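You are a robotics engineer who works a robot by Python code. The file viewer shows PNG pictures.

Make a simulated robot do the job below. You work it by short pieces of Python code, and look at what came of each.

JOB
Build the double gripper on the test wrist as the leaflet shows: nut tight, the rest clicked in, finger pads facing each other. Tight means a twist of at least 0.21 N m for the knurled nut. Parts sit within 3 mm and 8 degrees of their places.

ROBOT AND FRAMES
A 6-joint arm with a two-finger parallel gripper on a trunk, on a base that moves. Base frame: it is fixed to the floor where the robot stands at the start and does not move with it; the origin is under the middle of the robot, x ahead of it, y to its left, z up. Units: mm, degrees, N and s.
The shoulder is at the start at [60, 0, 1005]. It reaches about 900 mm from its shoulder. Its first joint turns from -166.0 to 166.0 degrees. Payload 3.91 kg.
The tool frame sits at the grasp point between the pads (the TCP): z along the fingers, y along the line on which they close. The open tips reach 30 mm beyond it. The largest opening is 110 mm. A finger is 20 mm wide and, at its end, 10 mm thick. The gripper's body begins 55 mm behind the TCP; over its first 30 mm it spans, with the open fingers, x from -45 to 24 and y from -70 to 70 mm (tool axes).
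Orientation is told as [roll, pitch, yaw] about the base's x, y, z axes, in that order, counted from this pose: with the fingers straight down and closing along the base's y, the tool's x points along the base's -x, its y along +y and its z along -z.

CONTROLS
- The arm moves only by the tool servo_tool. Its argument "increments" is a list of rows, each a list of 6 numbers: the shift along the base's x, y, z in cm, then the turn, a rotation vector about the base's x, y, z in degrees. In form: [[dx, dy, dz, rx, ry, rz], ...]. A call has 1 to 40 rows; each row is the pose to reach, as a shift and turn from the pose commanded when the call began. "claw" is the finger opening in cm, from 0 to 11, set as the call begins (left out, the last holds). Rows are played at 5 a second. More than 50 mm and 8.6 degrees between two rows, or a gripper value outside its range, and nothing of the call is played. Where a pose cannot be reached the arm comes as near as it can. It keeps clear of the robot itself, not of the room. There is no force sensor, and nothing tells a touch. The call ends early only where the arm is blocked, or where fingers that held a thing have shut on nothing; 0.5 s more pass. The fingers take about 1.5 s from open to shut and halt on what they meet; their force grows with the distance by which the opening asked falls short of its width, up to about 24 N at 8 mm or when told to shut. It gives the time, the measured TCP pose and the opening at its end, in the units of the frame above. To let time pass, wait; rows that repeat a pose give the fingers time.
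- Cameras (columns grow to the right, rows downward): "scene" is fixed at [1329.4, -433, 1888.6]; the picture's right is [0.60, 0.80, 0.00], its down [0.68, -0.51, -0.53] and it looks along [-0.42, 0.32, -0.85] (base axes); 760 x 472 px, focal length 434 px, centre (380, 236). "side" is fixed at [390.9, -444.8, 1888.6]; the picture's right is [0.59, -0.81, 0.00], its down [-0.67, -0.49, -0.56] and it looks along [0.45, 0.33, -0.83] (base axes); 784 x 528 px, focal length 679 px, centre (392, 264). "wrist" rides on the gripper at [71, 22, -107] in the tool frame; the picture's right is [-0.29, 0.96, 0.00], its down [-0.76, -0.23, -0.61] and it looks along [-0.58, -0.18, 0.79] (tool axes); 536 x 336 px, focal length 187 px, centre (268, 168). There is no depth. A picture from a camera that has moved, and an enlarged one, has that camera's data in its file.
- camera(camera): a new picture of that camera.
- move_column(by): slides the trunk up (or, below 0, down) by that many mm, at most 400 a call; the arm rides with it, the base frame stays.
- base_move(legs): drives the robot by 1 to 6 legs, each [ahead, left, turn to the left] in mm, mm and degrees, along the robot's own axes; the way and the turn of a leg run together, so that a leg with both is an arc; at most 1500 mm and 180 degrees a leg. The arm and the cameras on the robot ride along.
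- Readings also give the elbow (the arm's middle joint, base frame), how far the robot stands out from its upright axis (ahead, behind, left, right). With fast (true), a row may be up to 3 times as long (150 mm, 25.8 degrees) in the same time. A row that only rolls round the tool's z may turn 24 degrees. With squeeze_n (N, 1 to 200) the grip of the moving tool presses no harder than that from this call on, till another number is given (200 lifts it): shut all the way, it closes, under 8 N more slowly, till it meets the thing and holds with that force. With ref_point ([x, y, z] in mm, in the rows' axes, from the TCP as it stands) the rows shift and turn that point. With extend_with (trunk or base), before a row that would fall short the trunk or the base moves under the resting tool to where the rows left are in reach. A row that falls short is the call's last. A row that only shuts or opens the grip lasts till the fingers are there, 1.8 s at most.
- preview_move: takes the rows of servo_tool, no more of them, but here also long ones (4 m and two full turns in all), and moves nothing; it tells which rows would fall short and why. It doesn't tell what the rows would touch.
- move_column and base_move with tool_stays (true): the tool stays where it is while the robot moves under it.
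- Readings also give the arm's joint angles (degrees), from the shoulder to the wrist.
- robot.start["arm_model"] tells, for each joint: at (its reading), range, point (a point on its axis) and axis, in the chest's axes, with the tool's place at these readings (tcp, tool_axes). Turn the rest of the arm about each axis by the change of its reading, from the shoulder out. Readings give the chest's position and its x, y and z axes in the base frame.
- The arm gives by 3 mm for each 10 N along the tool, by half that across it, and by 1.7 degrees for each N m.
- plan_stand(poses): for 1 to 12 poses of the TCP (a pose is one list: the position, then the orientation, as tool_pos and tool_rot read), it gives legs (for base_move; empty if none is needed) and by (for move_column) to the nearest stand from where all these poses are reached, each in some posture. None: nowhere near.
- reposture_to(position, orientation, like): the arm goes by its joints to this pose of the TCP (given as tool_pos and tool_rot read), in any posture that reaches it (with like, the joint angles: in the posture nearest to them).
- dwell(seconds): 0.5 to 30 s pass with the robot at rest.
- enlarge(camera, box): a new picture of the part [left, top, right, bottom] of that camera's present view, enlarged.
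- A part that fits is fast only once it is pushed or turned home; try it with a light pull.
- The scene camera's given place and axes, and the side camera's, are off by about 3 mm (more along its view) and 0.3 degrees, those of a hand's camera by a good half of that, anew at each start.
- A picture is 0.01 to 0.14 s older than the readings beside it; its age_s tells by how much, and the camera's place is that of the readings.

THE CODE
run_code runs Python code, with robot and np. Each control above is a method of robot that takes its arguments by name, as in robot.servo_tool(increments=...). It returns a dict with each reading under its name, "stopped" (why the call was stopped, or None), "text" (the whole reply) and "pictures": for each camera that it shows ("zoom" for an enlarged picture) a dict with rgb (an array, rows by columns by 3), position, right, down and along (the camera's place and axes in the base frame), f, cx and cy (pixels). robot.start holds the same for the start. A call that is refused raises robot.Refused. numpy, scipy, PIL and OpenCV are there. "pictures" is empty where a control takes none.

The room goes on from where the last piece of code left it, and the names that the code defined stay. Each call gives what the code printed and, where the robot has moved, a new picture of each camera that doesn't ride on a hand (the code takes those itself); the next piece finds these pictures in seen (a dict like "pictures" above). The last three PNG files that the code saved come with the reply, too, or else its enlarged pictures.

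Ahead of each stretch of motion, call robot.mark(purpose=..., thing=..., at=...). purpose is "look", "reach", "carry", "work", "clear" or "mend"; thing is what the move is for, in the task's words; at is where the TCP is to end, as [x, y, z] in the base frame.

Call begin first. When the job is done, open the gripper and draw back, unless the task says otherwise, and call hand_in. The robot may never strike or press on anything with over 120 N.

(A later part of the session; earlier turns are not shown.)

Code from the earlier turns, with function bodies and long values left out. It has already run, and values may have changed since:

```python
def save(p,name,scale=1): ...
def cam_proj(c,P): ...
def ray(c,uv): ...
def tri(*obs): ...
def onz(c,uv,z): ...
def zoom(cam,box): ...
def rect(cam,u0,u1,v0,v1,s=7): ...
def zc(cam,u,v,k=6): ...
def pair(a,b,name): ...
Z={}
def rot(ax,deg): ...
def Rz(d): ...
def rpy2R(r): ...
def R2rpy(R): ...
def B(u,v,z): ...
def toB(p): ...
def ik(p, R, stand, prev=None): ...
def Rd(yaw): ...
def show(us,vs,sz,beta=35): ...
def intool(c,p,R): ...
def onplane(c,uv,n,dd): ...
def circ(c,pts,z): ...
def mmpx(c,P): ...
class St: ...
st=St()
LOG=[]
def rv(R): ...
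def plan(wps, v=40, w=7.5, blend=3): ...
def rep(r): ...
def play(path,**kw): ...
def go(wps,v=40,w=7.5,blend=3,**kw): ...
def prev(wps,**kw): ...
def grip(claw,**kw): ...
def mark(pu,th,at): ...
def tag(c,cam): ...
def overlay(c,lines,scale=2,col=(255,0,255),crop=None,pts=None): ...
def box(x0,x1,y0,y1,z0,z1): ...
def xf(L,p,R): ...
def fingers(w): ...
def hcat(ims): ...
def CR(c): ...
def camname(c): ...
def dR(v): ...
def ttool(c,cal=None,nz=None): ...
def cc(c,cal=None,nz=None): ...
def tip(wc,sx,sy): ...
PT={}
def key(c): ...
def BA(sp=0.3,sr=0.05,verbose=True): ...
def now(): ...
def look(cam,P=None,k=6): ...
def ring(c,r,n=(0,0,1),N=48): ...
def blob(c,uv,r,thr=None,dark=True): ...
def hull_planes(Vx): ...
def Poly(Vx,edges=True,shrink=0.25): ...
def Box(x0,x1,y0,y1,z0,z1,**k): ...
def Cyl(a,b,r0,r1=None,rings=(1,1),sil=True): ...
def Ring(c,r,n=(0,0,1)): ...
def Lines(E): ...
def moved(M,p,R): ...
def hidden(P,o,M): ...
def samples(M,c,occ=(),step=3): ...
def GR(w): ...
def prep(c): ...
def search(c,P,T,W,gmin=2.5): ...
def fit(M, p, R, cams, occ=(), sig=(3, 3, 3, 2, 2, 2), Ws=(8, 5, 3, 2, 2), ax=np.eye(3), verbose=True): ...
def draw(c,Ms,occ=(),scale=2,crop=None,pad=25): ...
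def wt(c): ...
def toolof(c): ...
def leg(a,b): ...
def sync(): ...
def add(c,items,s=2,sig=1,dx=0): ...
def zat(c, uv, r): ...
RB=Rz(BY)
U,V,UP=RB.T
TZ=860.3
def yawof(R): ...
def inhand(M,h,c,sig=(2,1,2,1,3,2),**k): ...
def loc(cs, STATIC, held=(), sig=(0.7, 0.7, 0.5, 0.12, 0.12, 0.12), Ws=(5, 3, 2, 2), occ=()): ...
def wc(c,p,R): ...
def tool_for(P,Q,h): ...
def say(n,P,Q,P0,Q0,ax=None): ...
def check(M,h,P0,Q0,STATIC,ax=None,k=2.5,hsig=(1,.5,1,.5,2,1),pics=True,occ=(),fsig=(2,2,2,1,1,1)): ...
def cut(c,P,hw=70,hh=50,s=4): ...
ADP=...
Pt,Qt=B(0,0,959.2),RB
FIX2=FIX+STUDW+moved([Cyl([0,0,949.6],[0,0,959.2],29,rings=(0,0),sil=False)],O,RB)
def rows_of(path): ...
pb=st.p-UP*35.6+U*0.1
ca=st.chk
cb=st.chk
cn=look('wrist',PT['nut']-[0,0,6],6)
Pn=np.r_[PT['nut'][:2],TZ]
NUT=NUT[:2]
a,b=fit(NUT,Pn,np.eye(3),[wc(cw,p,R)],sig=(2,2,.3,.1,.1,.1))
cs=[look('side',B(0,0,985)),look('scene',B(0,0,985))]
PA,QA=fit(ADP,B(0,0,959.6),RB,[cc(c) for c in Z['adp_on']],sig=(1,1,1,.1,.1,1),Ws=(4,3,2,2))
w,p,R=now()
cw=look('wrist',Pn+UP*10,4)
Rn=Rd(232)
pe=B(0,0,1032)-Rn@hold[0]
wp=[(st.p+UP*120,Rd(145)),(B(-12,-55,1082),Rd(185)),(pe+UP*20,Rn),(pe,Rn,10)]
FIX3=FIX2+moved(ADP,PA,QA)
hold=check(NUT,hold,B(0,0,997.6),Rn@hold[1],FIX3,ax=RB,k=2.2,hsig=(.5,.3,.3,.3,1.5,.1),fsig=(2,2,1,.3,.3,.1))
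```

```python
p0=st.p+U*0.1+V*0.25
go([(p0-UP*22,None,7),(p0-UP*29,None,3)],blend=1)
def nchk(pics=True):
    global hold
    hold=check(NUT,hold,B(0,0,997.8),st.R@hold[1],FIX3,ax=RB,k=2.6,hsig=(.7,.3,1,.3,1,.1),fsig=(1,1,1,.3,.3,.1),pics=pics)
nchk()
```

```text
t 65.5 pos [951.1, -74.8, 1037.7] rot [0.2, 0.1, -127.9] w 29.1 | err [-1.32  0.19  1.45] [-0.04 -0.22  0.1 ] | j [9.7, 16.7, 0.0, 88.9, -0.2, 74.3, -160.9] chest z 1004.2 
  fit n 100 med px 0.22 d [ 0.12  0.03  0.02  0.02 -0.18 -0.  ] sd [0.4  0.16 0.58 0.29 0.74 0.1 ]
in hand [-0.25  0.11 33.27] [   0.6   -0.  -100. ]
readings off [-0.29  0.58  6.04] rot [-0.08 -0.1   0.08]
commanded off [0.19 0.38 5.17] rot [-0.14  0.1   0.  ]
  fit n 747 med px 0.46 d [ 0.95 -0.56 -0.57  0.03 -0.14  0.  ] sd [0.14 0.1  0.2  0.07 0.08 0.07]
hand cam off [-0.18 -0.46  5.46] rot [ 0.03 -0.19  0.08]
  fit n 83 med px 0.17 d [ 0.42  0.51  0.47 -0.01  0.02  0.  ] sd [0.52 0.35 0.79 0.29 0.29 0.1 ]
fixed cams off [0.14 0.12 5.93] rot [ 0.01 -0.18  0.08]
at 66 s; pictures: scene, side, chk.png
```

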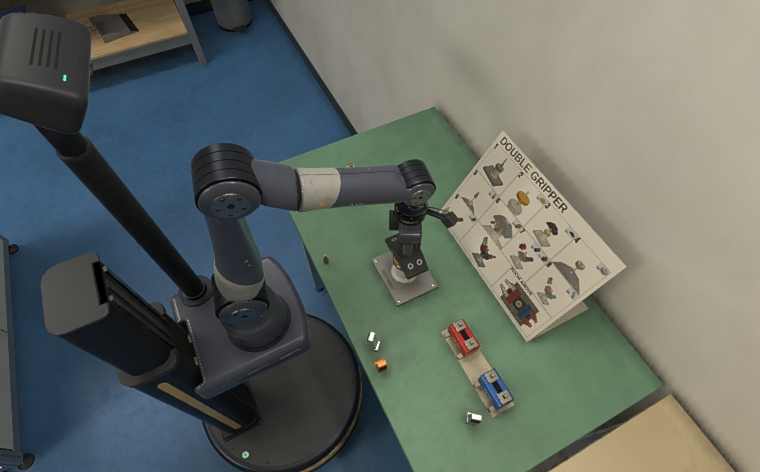

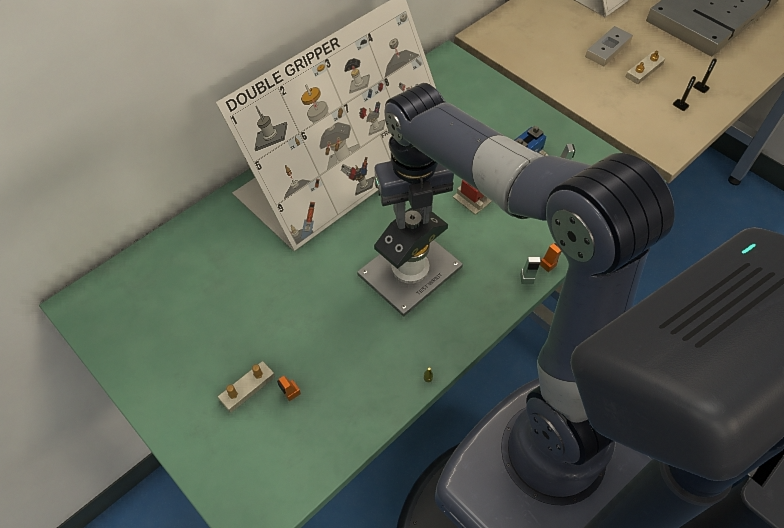

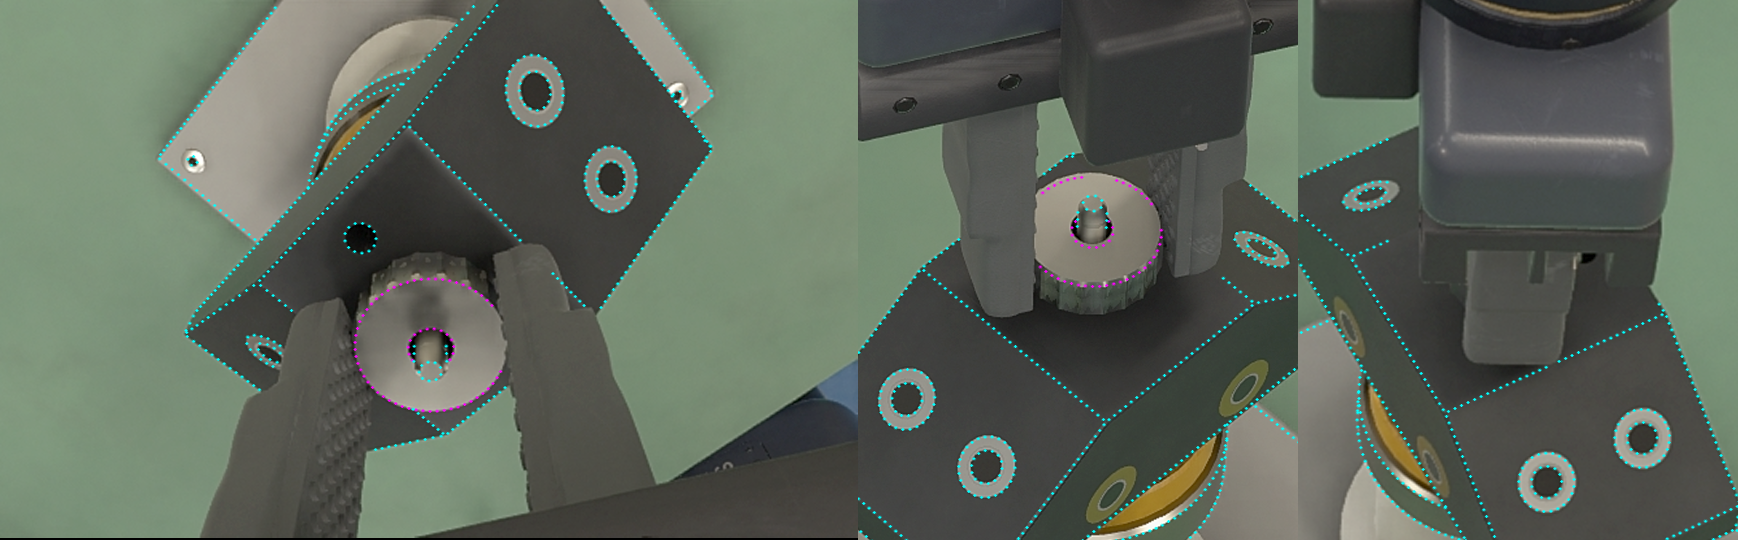

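```python
mark('work','knurled nut',B(0,0,1031))
go([(st.p-UP*2.2,None,2)],blend=1)
nchk(False)
save(cut(cc(st.chk['cf'][0]),B(0,0,1010),100,80,3),'a.png')
```

```text
t 66.3 pos [951.1, -74.8, 1037.7] rot [0.2, 0.2, -127.9] w 29.1 | err [-1.32  0.19  3.65] [ 0.03 -0.28  0.1 ] | j [9.7, 16.8, 0.0, 88.9, -0.2, 74.2, -161.0] chest z 1004.2 
  fit n 101 med px 0.21 d [ 0.02  0.01 -0.07  0.02 -0.06 -0.  ] sd [0.4  0.16 0.58 0.29 0.74 0.1 ]
in hand [-0.22  0.11 33.2 ] [   0.7    0.  -100. ]
readings off [-0.25  0.61  6.08] rot [ 0.11 -0.17  0.09]
commanded off [0.21 0.4  3.04] rot [-0.04  0.04  0.  ]
  fit n 747 med px 0.46 d [ 1.01 -0.59 -0.6  -0.   -0.12  0.  ] sd [0.14 0.1  0.19 0.07 0.08 0.07]
hand cam off [-0.17 -0.48  5.48] rot [ 0.21 -0.23  0.09]
  fit n 84 med px 0.18 d [ 0.39  0.53  0.46 -0.02  0.02  0.  ] sd [0.52 0.35 0.79 0.29 0.29 0.1 ]
fixed cams off [0.13 0.11 5.94] rot [ 0.2  -0.22  0.09]
at 66 s; pictures: scene, side, a.png
```

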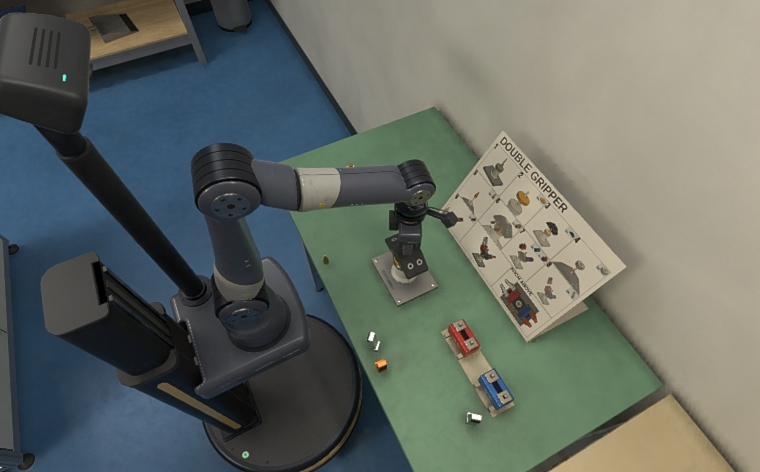

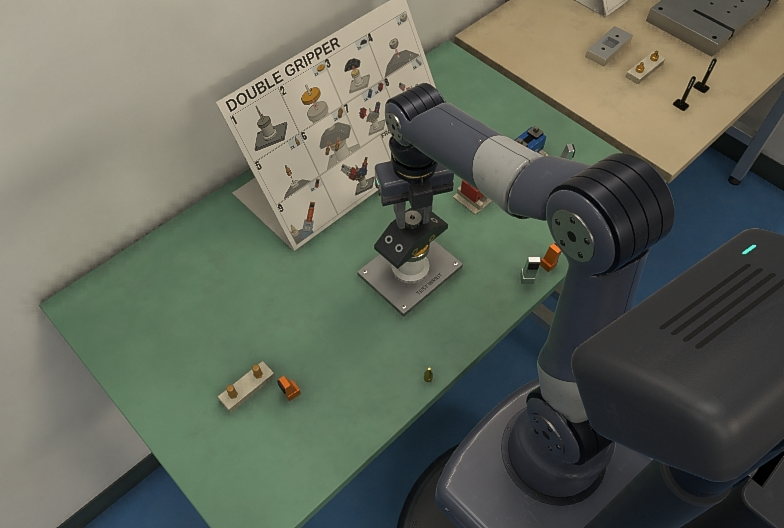

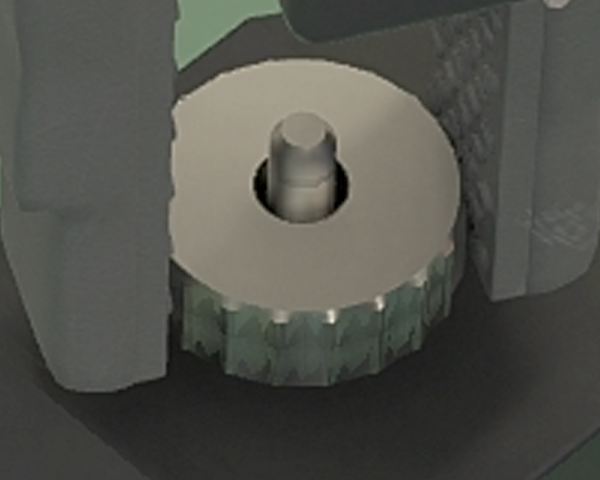

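```python
def turn(deg,p1=None,p2=None,step=21,pre=0,**kw):
    p1=st.p if p1 is None else np.array(p1,float); p2=p1 if p2 is None else np.array(p2,float)
    n=int(np.ceil((abs(deg)-16)/step)); a=np.r_[8,8+np.arange(1,n+1)*(abs(deg)-16)/n,abs(deg)]*np.sign(deg)
    return play([(st.p,st.R)]*pre+[(p1 if i<len(a)-1 else p2,Rz(x)@st.R) for i,x in enumerate(a)],**kw)
AX=np.array([952.2,-75.5])
r=turn(-326,np.r_[AX,st.p[2]])
nchk()
```

```text
t 70.1 pos [952.5, -74.9, 1035.9] rot [0.2, 0.4, -94.0] w 29.0 | err [0.3  0.6  1.85] [ 0.39 -0.23 -0.  ] | j [9.8, 16.6, 0.0, 89.3, 0.1, 73.7, 164.7] chest z 1004.1 
  fit n 100 med px 0.21 d [-0.   -0.02  0.01  0.    0.19  0.  ] sd [0.4  0.16 0.58 0.29 0.73 0.1 ]
in hand [-0.23  0.09 33.21] [   0.3    0.  -100. ]
readings off [0.38 0.67 5.03] rot [ 0.67 -0.03  0.04]
commanded off [ 0.2  -0.1   3.04] rot [ 0.19  0.02 -0.  ]
  fit n 765 med px 0.45 d [ 0.79  0.54 -0.68  0.01  0.04  0.07] sd [0.13 0.11 0.17 0.07 0.09 0.08]
hand cam off [-0.07 -0.19  4.34] rot [ 0.62 -0.04  0.11]
  fit n 95 med px 0.40 d [ 0.24  0.32  0.43 -0.02  0.02  0.  ] sd [0.2  0.2  0.3  0.3  0.29 0.1 ]
fixed cams off [0.12 0.17 4.77] rot [ 0.6  -0.02  0.11]
at 70 s; pictures: scene, side, chk.png
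```

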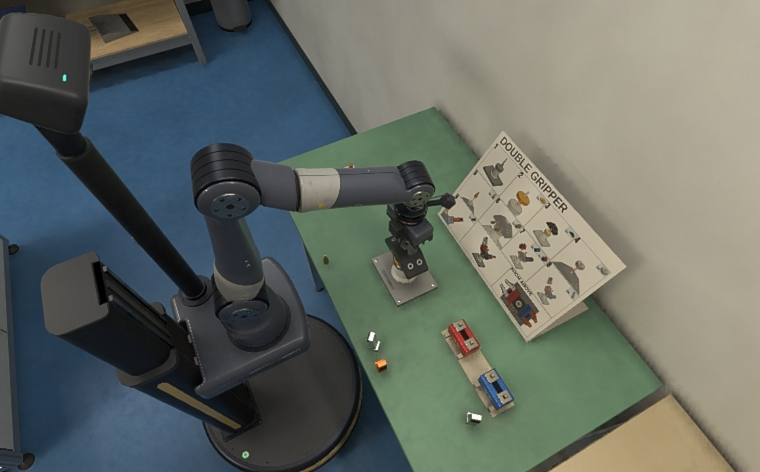

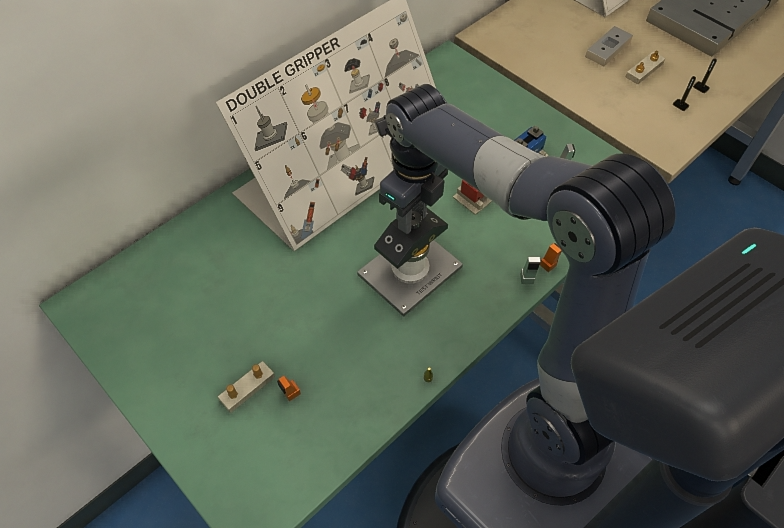

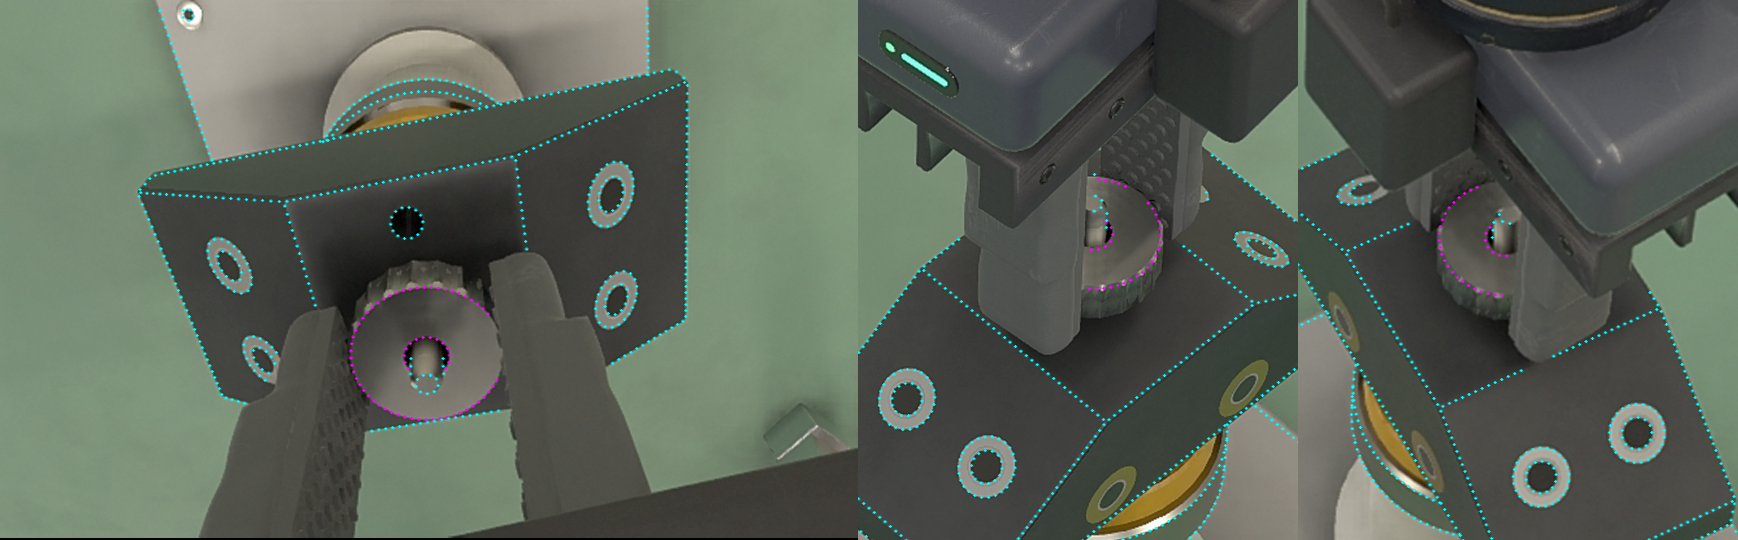

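```python
def stroke(up=0,deg=326,**kw):
    turn(326,st.p+UP*up,pre=2,claw=4.2,step=23.5)
    grip(0)
    turn(-deg,st.p-UP*1.25*deg/360,**kw)
stroke(0.9); nchk(False)
stroke(); nchk()
```

```text
t 74.8 pos [953.0, -75.7, 1035.8] rot [0.3, 0.0, -127.7] w 42.3 | err [ 0.8  -0.2   0.85] [-0.18 -0.24  0.3 ] | j [9.8, 16.8, 0.0, 89.1, -0.2, 74.1, -161.2] chest z 1004.1 
t 75.6 pos [952.5, -75.5, 1035.7] rot [0.2, 0.0, -127.9] w 27.3 | err [0.3  0.   0.75] [-0.12 -0.16  0.1 ] | j [9.7, 16.8, 0.0, 89.1, -0.2, 74.2, -161.1] chest z 1004.1 
t 79.4 pos [952.3, -76.0, 1034.8] rot [0.2, 0.1, -94.1] w 27.3 | err [ 0.1  -0.5   0.98] [ 0.09 -0.21 -0.1 ] | j [9.7, 16.7, 0.0, 89.3, -0.1, 73.8, 165.1] chest z 1005.1 
  fit n 86 med px 0.14 d [ 0.1  -0.05  0.06 -0.    0.02 -0.  ] sd [0.42 0.17 0.61 0.29 0.72 0.1 ]
in hand [-0.13  0.04 33.27] [   0.3    0.  -100. ]
readings off [ 0.76 -0.31  3.71] rot [ 0.17 -0.14 -0.09]
commanded off [ 0.14 -0.    2.75] rot [ 0.02 -0.    0.  ]
  fit n 773 med px 0.48 d [ 0.14  0.82 -0.83  0.02  0.02  0.09] sd [0.14 0.11 0.17 0.07 0.09 0.08]
hand cam off [-0.03 -0.54  2.88] rot [ 0.15 -0.17 -0.  ]
  fit n 76 med px 0.61 d [ 0.27 -0.04  0.11  0.01 -0.    0.  ] sd [0.27 0.23 0.43 0.3  0.3  0.1 ]
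fixed cams off [ 0.24 -0.53  2.99] rot [ 0.16 -0.17 -0.  ]
t 83.7 pos [952.6, -74.9, 1035.8] rot [0.2, -0.1, -128.0] w 42.2 | err [0.4  0.6  1.98] [-0.2 -0.1  0. ] | j [9.7, 16.9, 0.0, 89.1, -0.2, 74.2, -161.0] chest z 1005.1 
t 84.4 pos [951.9, -74.6, 1034.8] rot [0.2, -0.1, -128.0] w 28.4 | err [-0.3   0.9   0.98] [-0.2 -0.1  0. ] | j [9.7, 17.0, 0.0, 89.1, -0.2, 74.2, -161.0] chest z 1005.1 
t 88.2 pos [952.5, -75.6, 1033.2] rot [-0.1, 0.0, -94.2] w 27.3 | err [ 0.3  -0.1   0.52] [ 0.01  0.1  -0.2 ] | j [9.9, 16.9, 0.0, 89.4, 0.1, 73.7, 164.8] chest z 1005.1 
  fit n 85 med px 0.14 d [ 0.14 -0.07 -0.16 -0.01 -0.17 -0.  ] sd [0.42 0.17 0.61 0.29 0.72 0.1 ]
in hand [ 0.01 -0.02 33.11] [   0.6   -0.  -100. ]
readings off [0.27 0.34 2.43] rot [-0.16  0.13 -0.13]
commanded off [0.06 0.12 1.77] rot [-0.17 -0.03  0.  ]
  fit n 775 med px 0.48 d [ 1.03  0.51 -0.97  0.05  0.05  0.07] sd [0.13 0.1  0.17 0.07 0.09 0.08]
hand cam off [-0.1  -0.77  1.46] rot [-0.2   0.08 -0.06]
  fit n 69 med px 0.43 d [ 0.16  0.04  0.31 -0.01  0.   -0.  ] sd [0.26 0.23 0.42 0.3  0.3  0.1 ]
fixed cams off [ 0.05 -0.7   1.77] rot [-0.21  0.08 -0.06]
at 88 s; pictures: scene, side, chk.png
```

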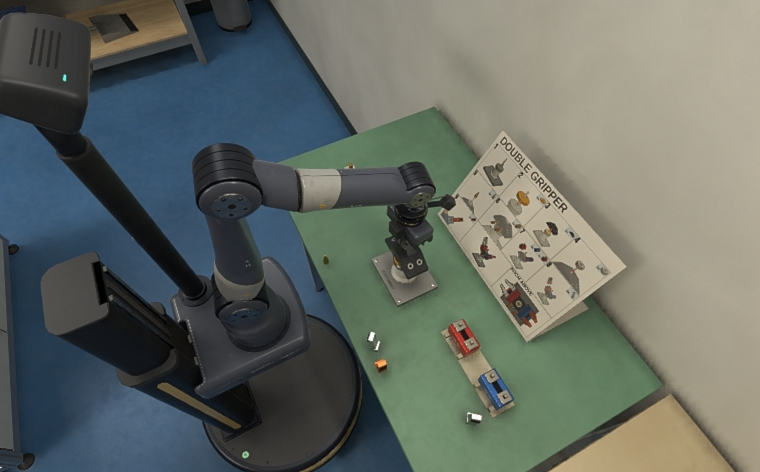

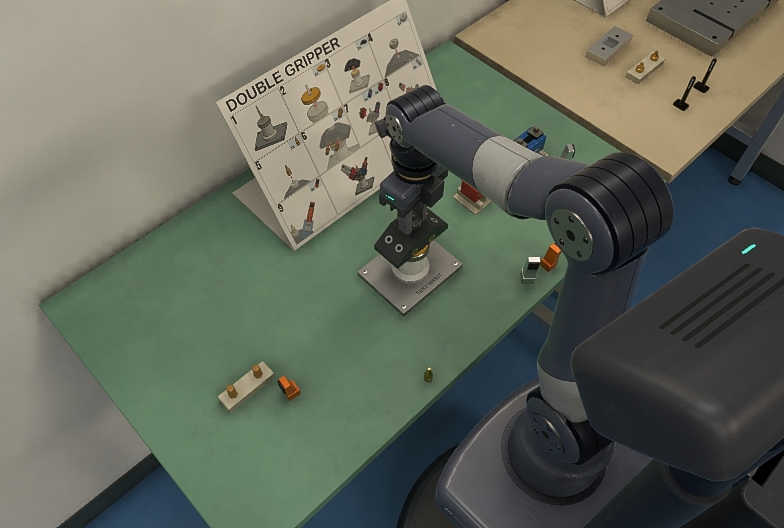

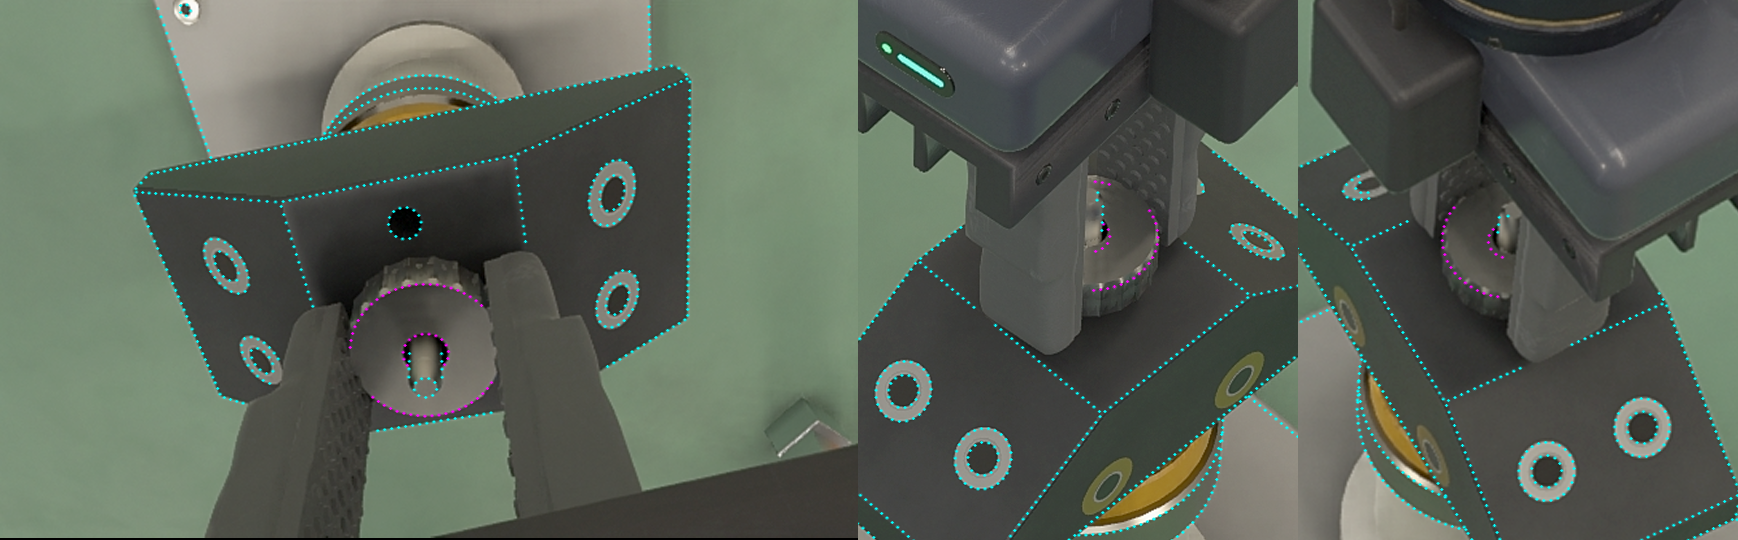

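```python
def knurl():
    c=tag(zc('wrist',268,140,6),'wrist'); return cut(wt(c),[0,0,22],150,130,2)
turn(326,pre=2,claw=4.2,step=23.5); grip(0); k0=knurl()
turn(-326,st.p-UP*1.2); k1=knurl(); nchk(False)
save(hcat([k0,k1]),'a.png')
```

```text
t 92.9 pos [951.6, -75.9, 1034.2] rot [0.0, -0.1, -127.9] w 42.0 | err [-0.6  -0.4   1.52] [-0.08  0.06  0.1 ] | j [9.9, 16.9, 0.0, 89.3, 0.1, 73.9, -161.2] chest z 1005.1 
t 93.6 pos [951.8, -75.2, 1034.2] rot [0.1, -0.1, -127.8] w 28.5 | err [-0.4   0.3   1.52] [-0.14 -0.02  0.2 ] | j [9.7, 16.9, 0.0, 89.3, -0.1, 74.0, -161.1] chest z 1005.1 
t 97.4 pos [952.2, -74.5, 1032.0] rot [0.0, -0.1, -94.0] w 27.1 | err [0.   1.   0.52] [-0.1   0.01 -0.  ] | j [9.8, 17.0, 0.0, 89.4, 0.0, 73.6, 165.0] chest z 1005.1 
  fit n 85 med px 0.15 d [-0.18  0.03 -0.02  0.01  0.27  0.  ] sd [0.42 0.17 0.61 0.29 0.72 0.1 ]
in hand [-0.17  0.   33.1 ] [   0.1    0.  -100. ]
readings off [0.1  0.68 1.34] rot [ 0.25  0.14 -0.01]
commanded off [ 0.1  -0.05  0.59] rot [ 0.27  0.03 -0.  ]
  fit n 789 med px 0.47 d [ 1.12  0.36 -0.56  0.06  0.05  0.06] sd [0.13 0.1  0.17 0.07 0.1  0.08]
hand cam off [-0.1  -0.49  0.78] rot [0.21 0.07 0.05]
  fit n 77 med px 1.11 d [ 0.32 -0.09  0.28  0.01  0.    0.  ] sd [0.27 0.24 0.46 0.3  0.3  0.1 ]
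fixed cams off [ 0.23 -0.53  1.05] rot [0.22 0.08 0.05]
at 97 s; pictures: scene, side, a.png
```

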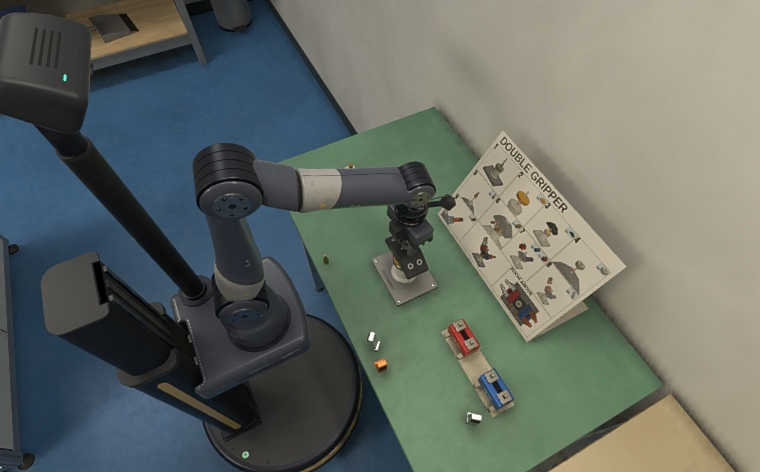

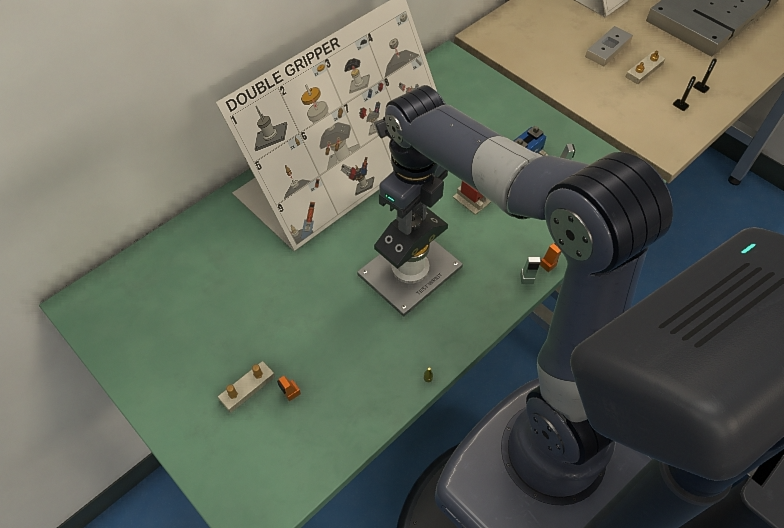

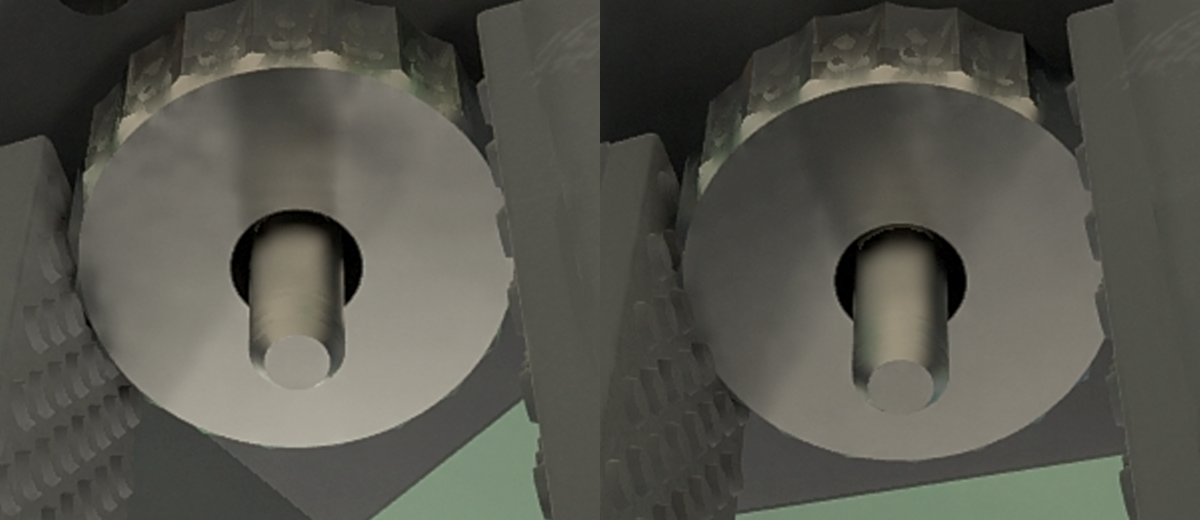

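```python
turn(326,pre=2,claw=4.2,step=23.5); grip(0); ks=[knurl()]
for d in (100,60,56,55,55):
    turn(-d,st.p-UP*(0.3 if d==100 else 0.15),step=14); ks.append(knurl())
    if LOG[-1][4][2]>0.45: break
nchk(False)
save(hcat([k[::2,::2] for k in ks]),'a.png')
```

```text
t 101.6 pos [952.6, -75.6, 1033.2] rot [0.0, 0.0, -127.7] w 42.2 | err [ 0.4  -0.1   1.72] [0.  0.  0.3] | j [10.0, 17.0, 0.0, 89.4, 0.1, 73.7, -161.6] chest z 1005.1 
t 102.4 pos [953.0, -75.3, 1031.8] rot [-0.1, -0.1, -127.8] w 28.4 | err [0.8  0.2  0.32] [-0.02  0.14  0.2 ] | j [9.9, 17.1, 0.0, 89.3, 0.1, 73.7, -161.5] chest z 1005.1 
t 104.4 pos [952.5, -75.1, 1031.4] rot [0.0, 0.0, 131.8] w 27.3 | err [0.3  0.4  0.22] [ 0.   0.  -0.2] | j [9.8, 17.0, 0.0, 89.5, 0.1, 73.4, -61.0] chest z 1005.1 
t 105.9 pos [951.5, -74.7, 1030.5] rot [-0.2, 0.0, 72.0] w 27.3 | err [-0.7   0.8  -0.53] [-0.06 -0.19 -0.  ] | j [9.8, 17.0, 0.0, 89.5, 0.0, 73.4, -1.0] chest z 1005.1 
t 107.2 pos [951.6, -75.1, 1030.3] rot [0.0, 0.0, 15.9] w 29.3 | err [-0.6   0.4  -0.58] [ 0.   0.  -0.1] | j [9.8, 17.0, 0.0, 89.5, 0.0, 73.4, 54.8] chest z 1005.0 
t 108.5 pos [952.6, -76.1, 1032.4] rot [0.2, 0.0, -39.0] w 27.6 | err [ 0.4  -0.6   1.67] [ 0.16 -0.13 -0.  ] | j [9.7, 16.9, 0.0, 89.7, -0.1, 73.1, 109.9] chest z 1005.1 
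t 109.8 pos [952.5, -76.3, 1032.1] rot [0.3, 0.0, -93.1] w 27.8 | err [ 0.3  -0.8   1.52] [-0.02 -0.3   0.9 ] | j [9.7, 16.9, 0.0, 89.8, -0.2, 73.1, 164.3] chest z 1005.0 
  fit n 89 med px 0.21 d [ 0.04  0.01 -0.33  0.01 -0.3   0.  ] sd [0.42 0.17 0.6  0.29 0.72 0.1 ]
in hand [-0.12  0.01 32.76] [   0.7    0.  -100. ]
readings off [ 0.38 -0.65  0.69] rot [-0.17 -0.27  0.85]
commanded off [ 0.1  -0.01  0.02] rot [-0.3  -0.02 -0.  ]
  fit n 785 med px 0.50 d [ 0.11  0.49 -0.97  0.02  0.02  0.09] sd [0.13 0.1  0.16 0.07 0.1  0.08]
hand cam off [-0.07 -0.82 -0.28] rot [-0.19 -0.29  0.94]
  fit n 69 med px 0.41 d [ 0.31  0.13  0.3  -0.02  0.01 -0.  ] sd [0.24 0.22 0.38 0.3  0.3  0.1 ]
fixed cams off [ 0.21 -0.63  0.03] rot [-0.21 -0.29  0.94]
at 110 s; pictures: scene, side, a.png
```

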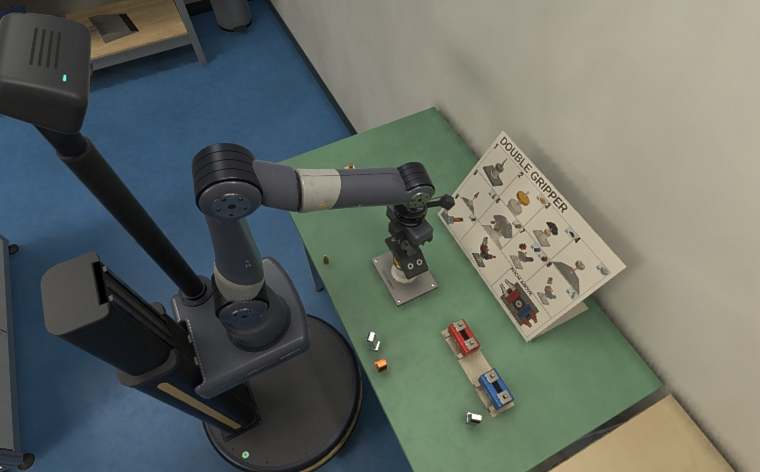

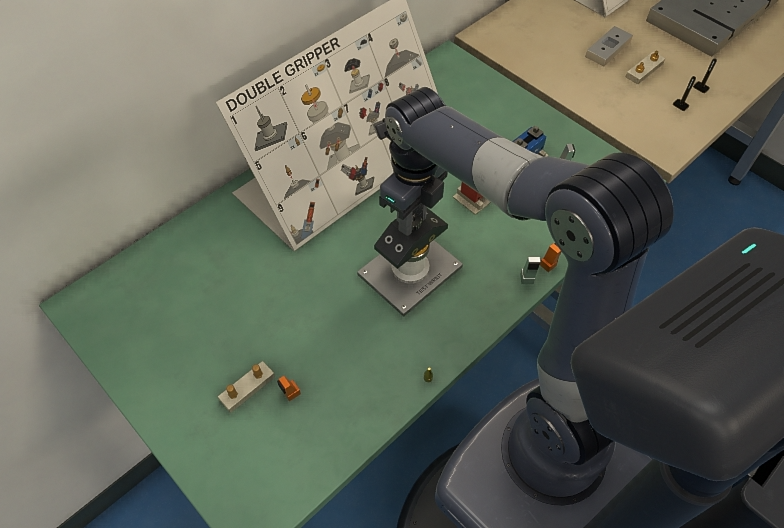

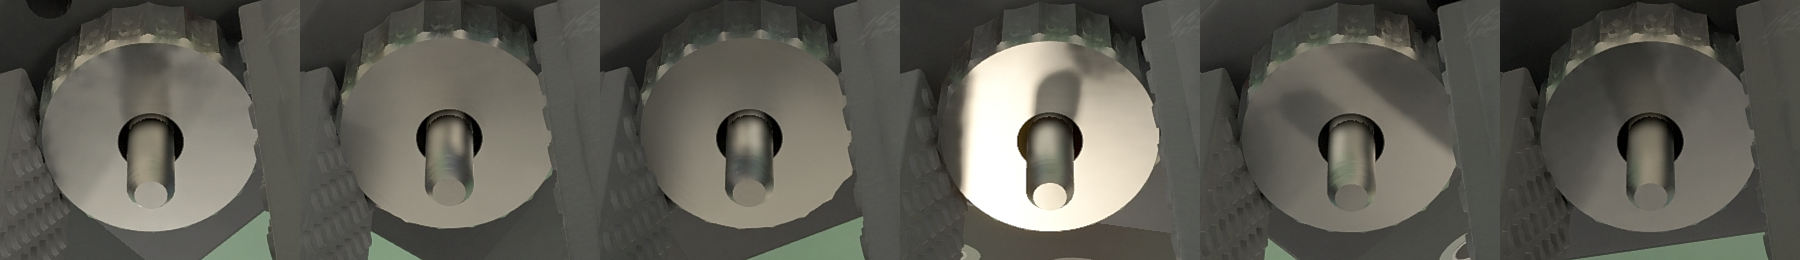

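```python
NOZ=[Cyl([0,0,0],[0,0,17],7.6,rings=(1,0)),Cyl([0,0,17],[0,0,35],7.6,2.1,rings=(0,1))]
Pz=np.r_[PT['noz'][:2],TZ]
mark('clear','knurled nut',B(0,0,1075))
play([(st.p,st.R)]*2,claw=4.0)
wp=[(B(0,0,1076),None,25),(B(-100,-135,1050),Rd(-30)),(Pz+UP*85,Rd(10))]
prev(wp,w=8.2); mark('reach','brass nozzle',Pz+UP*32)
go(wp,w=8.2)
w,p,R=now()
cw=look('wrist',Pz+UP*15,4)
a,b=fit(NOZ,Pz,np.eye(3),[wc(cw,p,R)],moved(GR(40),p,R),sig=(2,2,.3,.1,.1,.1)); print('noz',a,'noz-tool',a-p)
cs=[look('side',B(0,0,985)),look('scene',B(0,0,985))]; Z['adp_on2']=cs
save(hcat([draw(wc(cw,p,R),[moved(NOZ,a,b)],scale=2,crop=True,pad=100)]+[draw(cc(c),[moved(NOZ,Pz,b)],scale=4,crop=True) for c in Z['nut']]),'a.png'); pair(*cs,'b.png')
```

```text
t 110.5 pos [953.1, -76.4, 1032.8] rot [0.2, 0.0, -93.8] w 40.5 | err [ 0.9  -0.9   2.22] [-0.01 -0.2   0.2 ] | j [9.7, 16.9, 0.0, 89.7, -0.2, 73.2, 164.8] chest z 1005.1 
18 every row is in reach
t 115.0 pos [798.6, -220.3, 945.4] rot [0.2, 0.0, 9.8] w 40.5 | err [-0.41  0.27  0.1 ] [ 0.2   0.03 -0.2 ] | j [-15.7, -0.3, 0.0, 125.4, 0.0, 54.7, 86.6] chest z 1005.2 
tool by cam [ 798.61 -220.27  945.5 ] [0.17 0.01 9.81] err [-0.4  0.3  0.2] [ 0.16  0.04 -0.19]
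  fit n 70 med px 0.24 d [-0.11  0.35 -0.03 -0.   -0.   -0.  ] sd [0.18 0.13 0.3  0.1  0.1  0.1 ]
noz [ 798.9  -220.23  860.27] noz-tool [  0.29   0.04 -85.22]
at 115 s; pictures: scene, side, a.png, b.png
```

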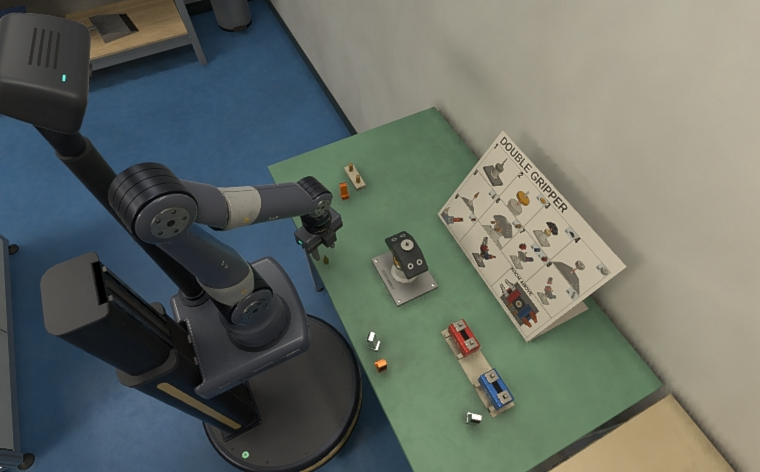

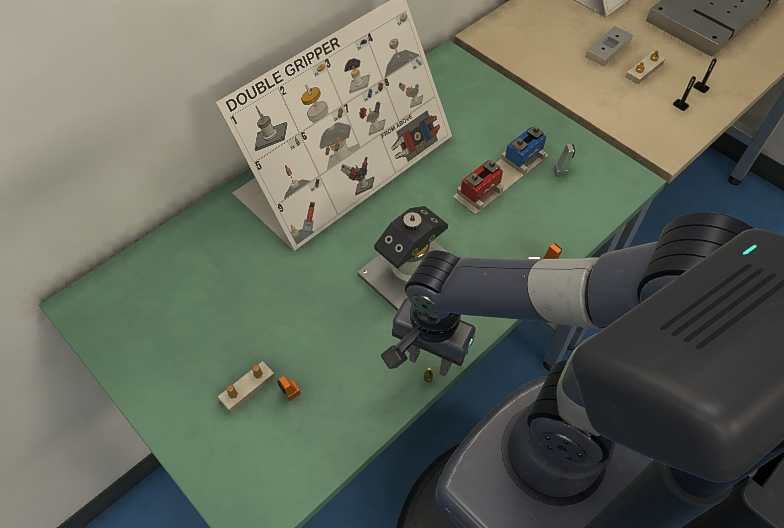

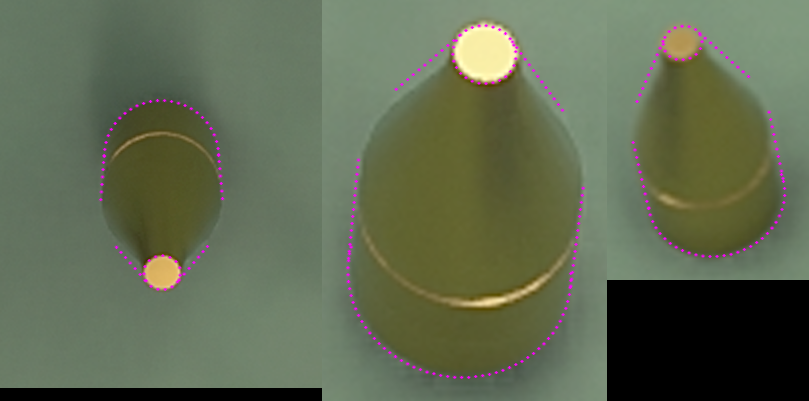

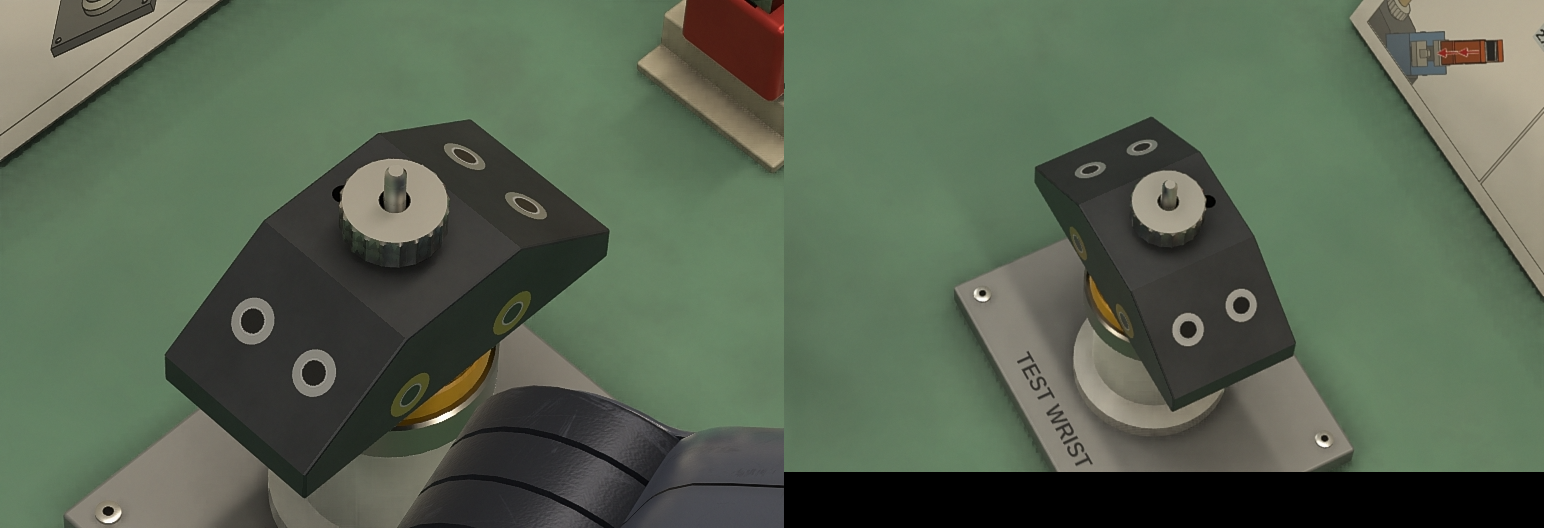

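```python
NOZ=[Cyl([0,0,0],[0,0,17],7.5,rings=(1,0)),Cyl([0,0,17],[0,0,35],7.3,2.1,rings=(0,1),sil=False)]
NUTW=moved(NUT+[Cyl([0,0,3],[0,0,13],15.3,rings=(0,0),sil=False)],B(0,0,997.9),RB)
PORT=[Ring([sx*20,-27.6,9],r_,(0,1,0)) for sx in(1,-1) for r_ in(7.5,)]
PA,QA=fit(ADP+PORT,PA,QA,[cc(c) for c in Z['adp_on2']],NUTW,sig=(1,1,1,.1,.1,1),Ws=(4,3,2,2)); print(toB(PA),yawof(QA))
FIX4=FIX2+moved(ADP+PORT,PA,QA)+NUTW
go([(np.r_[st.p[:2]+[0.3,0],893.3],None,18)],blend=2,claw=3.0)
grip(0)
w,p,R=now()
cw=look('wrist',Pz+UP*15,5)
hold=inhand(NOZ,(np.array([0,0,p[2]-TZ-0.3]),R.T),cw,sig=(2,1,.4,.3,1,.1)); print(hold[0],hold[1][:,2])
save(draw(wt(cw),[moved(NOZ,*hold)],GR(cw['w']),1.5),'a.png')
assert 11<cw['w']<17
mark('carry','brass nozzle',B(0,0,1046))
Rn=Rd(90); pe=B(0,0,1031)-Rn@hold[0]
wp=[(st.p+UP*100,Rd(30)),(B(-40,-55,1085),Rd(70)),(pe+UP*20,Rn),(pe,Rn,10)]
go(wp,w=8.2)
def zchk(pics=True):
    global hold
    hold=check(NOZ,hold,B(0,0,1012),st.R@hold[1],FIX4,ax=RB,k=3,hsig=(.5,.3,.7,.3,1.5,.1),fsig=(1,1,1,.3,.3,.1),pics=pics)
zchk()
```

```text
fit n 1773 med px 0.62 d [ 0.   -0.14 -0.02 -0.   -0.03 -0.09] sd [0.06 0.06 0.09 0.08 0.06 0.07]
[ -0.21   0.07 959.91] -9.852412529894577
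t 116.6 pos [799.0, -220.9, 894.2] rot [0.2, 0.0, 9.8] w 29.5 | err [-0.31 -0.33  0.9 ] [ 0.2   0.03 -0.2 ] | j [-15.6, 8.4, 0.0, 129.8, -0.1, 41.7, 86.5] chest z 1005.2 
t 117.4 pos [798.6, -220.7, 893.9] rot [0.2, 0.0, 9.8] w 13.3 | err [-0.71 -0.13  0.6 ] [ 0.2   0.03 -0.2 ] | j [-15.7, 8.4, 0.0, 129.7, -0.1, 41.6, 86.7] chest z 1005.2 
tool by cam [ 799.05 -220.65  893.39] [ 0.14 -0.02  9.74] err [-0.26 -0.08  0.09] [ 0.15  0.   -0.26]
  fit n 56 med px 0.23 d [ 0.17  0.11  0.02  0.04  0.21 -0.  ] sd [0.21 0.16 0.39 0.23 0.32 0.1 ]
[ 0.17  0.11 32.82] [-0.  0. -1.]
t 120.9 pos [952.1, -75.4, 1065.0] rot [0.1, -0.2, 89.9] w 13.2 | err [-0.11  0.03  1.18] [ 0.2  0.1 -0.1] | j [9.9, 15.4, 0.0, 85.7, 0.1, 78.8, -19.1] chest z 1005.2 
  fit n 34 med px 0.29 d [-0.09  0.03 -0.01  0.   -0.09 -0.  ] sd [0.3  0.2  0.58 0.27 0.62 0.1 ]
in hand [ 0.08  0.15 32.81] [  -0.2    0.3 -100. ]
readings off [ 0.27  0.65 20.03] rot [ 0.17  0.05 -0.15]
commanded off [-0.05  0.08 19.01] rot [0.09 0.01 0.  ]
  fit n 913 med px 0.43 d [-0.09 -0.21 -1.08  0.01 -0.04 -0.  ] sd [0.17 0.14 0.19 0.08 0.1  0.07]
hand cam off [ 0.08  0.5  18.95] rot [ 0.13  0.06 -0.15]
  fit n 33 med px 0.19 d [ 0.05  0.    0.16 -0.01 -0.01  0.  ] sd [0.31 0.21 0.71 0.3  0.3  0.1 ]
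fixed cams off [ 0.12  0.51 19.11] rot [ 0.13  0.05 -0.15]
at 121 s; pictures: scene, side, a.png, chk.png
```

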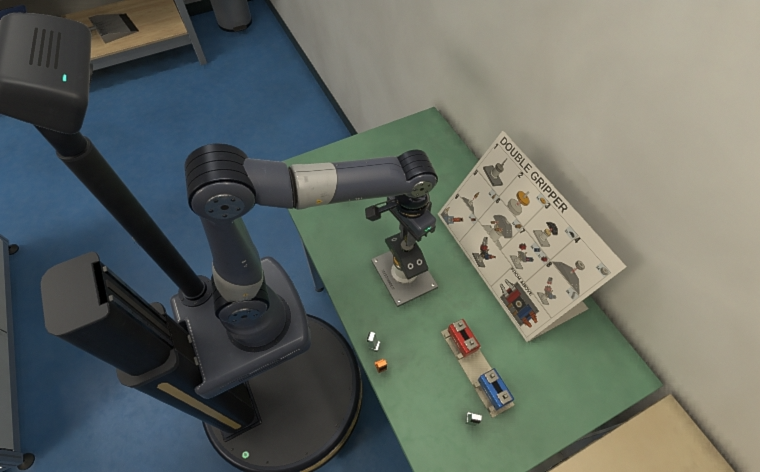

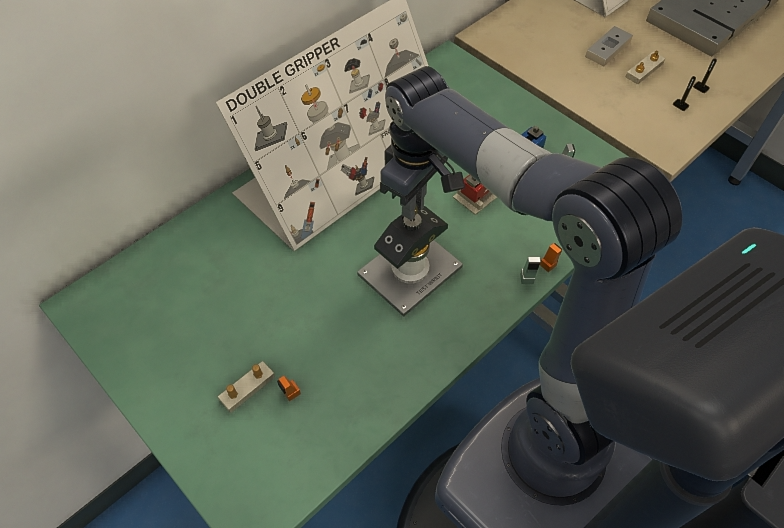

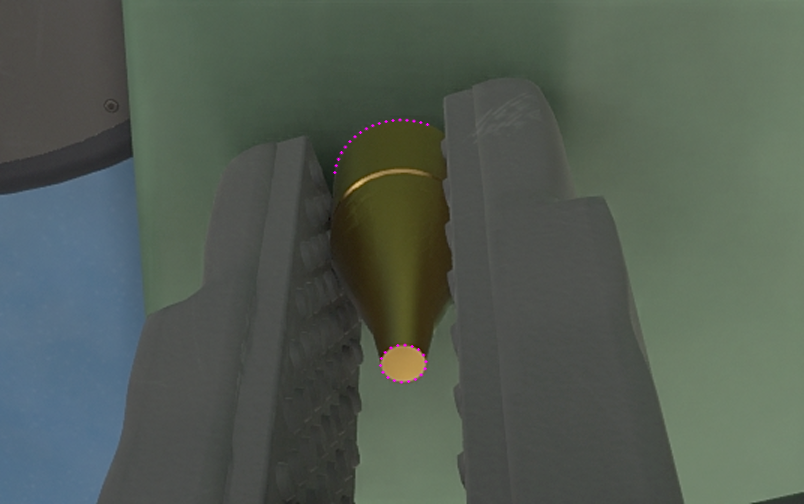

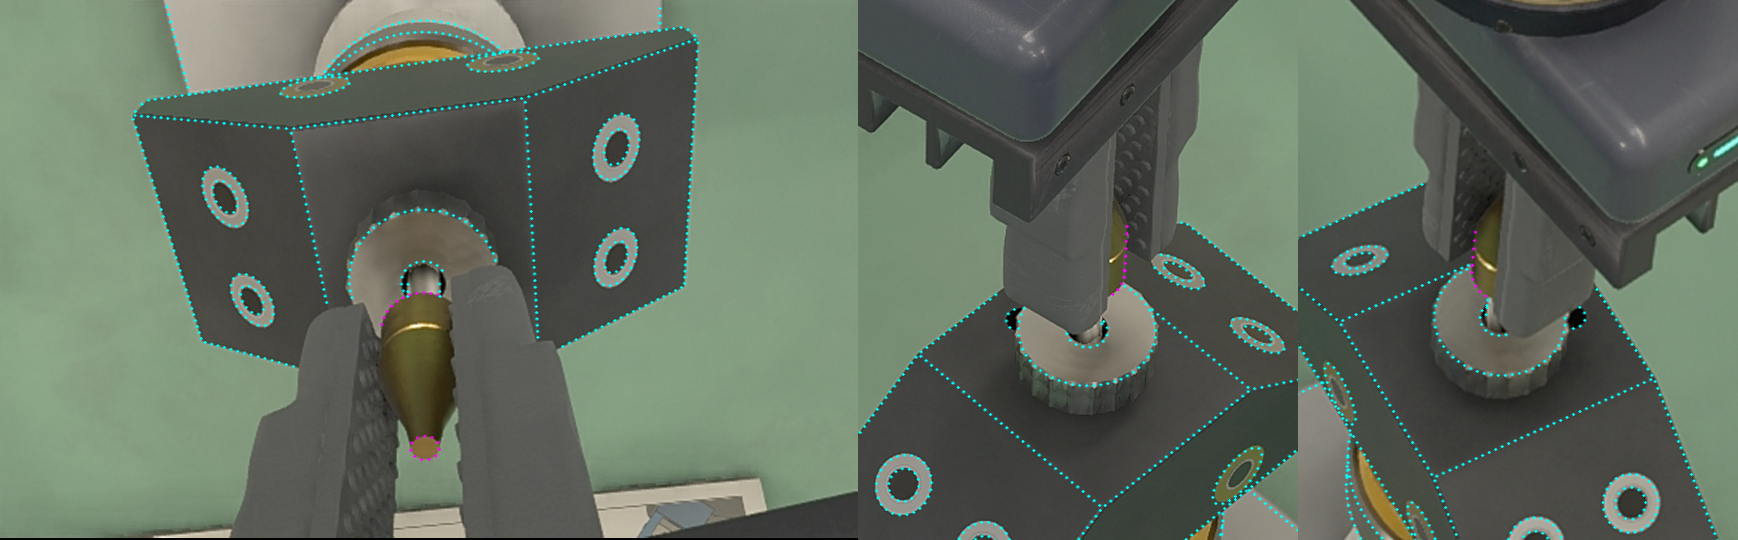

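```python
pb=st.p-V*0.4-UP*19
mark('work','brass nozzle',pb)
go([(pb+UP*16,None,3),(pb,None,4),(pb-UP*5,None,2.5)],blend=1)
zchk()
```

```text
t 122.8 pos [952.9, -75.0, 1046.5] rot [0.0, -0.3, 90.0] w 13.3 | err [0.76 0.82 6.68] [ 0.3 -0.   0. ] | j [9.9, 16.2, 0.0, 88.0, 0.1, 75.5, -19.2] chest z 1005.3 
  fit n 33 med px 0.25 d [-0.17 -0.1  -0.3  -0.06  0.59  0.  ] sd [0.31 0.21 0.58 0.27 0.64 0.1 ]
in hand [-0.08  0.05 32.51] [  -1.3    0.2 -100. ]
readings off [0.5  0.87 1.73] rot [-0.31 -0.04 -0.03]
commanded off [ 0.02 -0.14 -4.7 ] rot [-0.59 -0.04 -0.  ]
  fit n 918 med px 0.38 d [-0.33 -0.4  -1.07  0.06 -0.04 -0.02] sd [0.12 0.12 0.16 0.08 0.09 0.07]
hand cam off [0.13 0.45 0.67] rot [-0.36  0.01 -0.06]
  fit n 35 med px 0.18 d [ 0.05 -0.27  0.3   0.01  0.   -0.  ] sd [0.3  0.2  0.68 0.3  0.3  0.1 ]
fixed cams off [0.23 0.19 0.96] rot [-0.35  0.01 -0.06]
at 123 s; pictures: scene, side, chk.png
```

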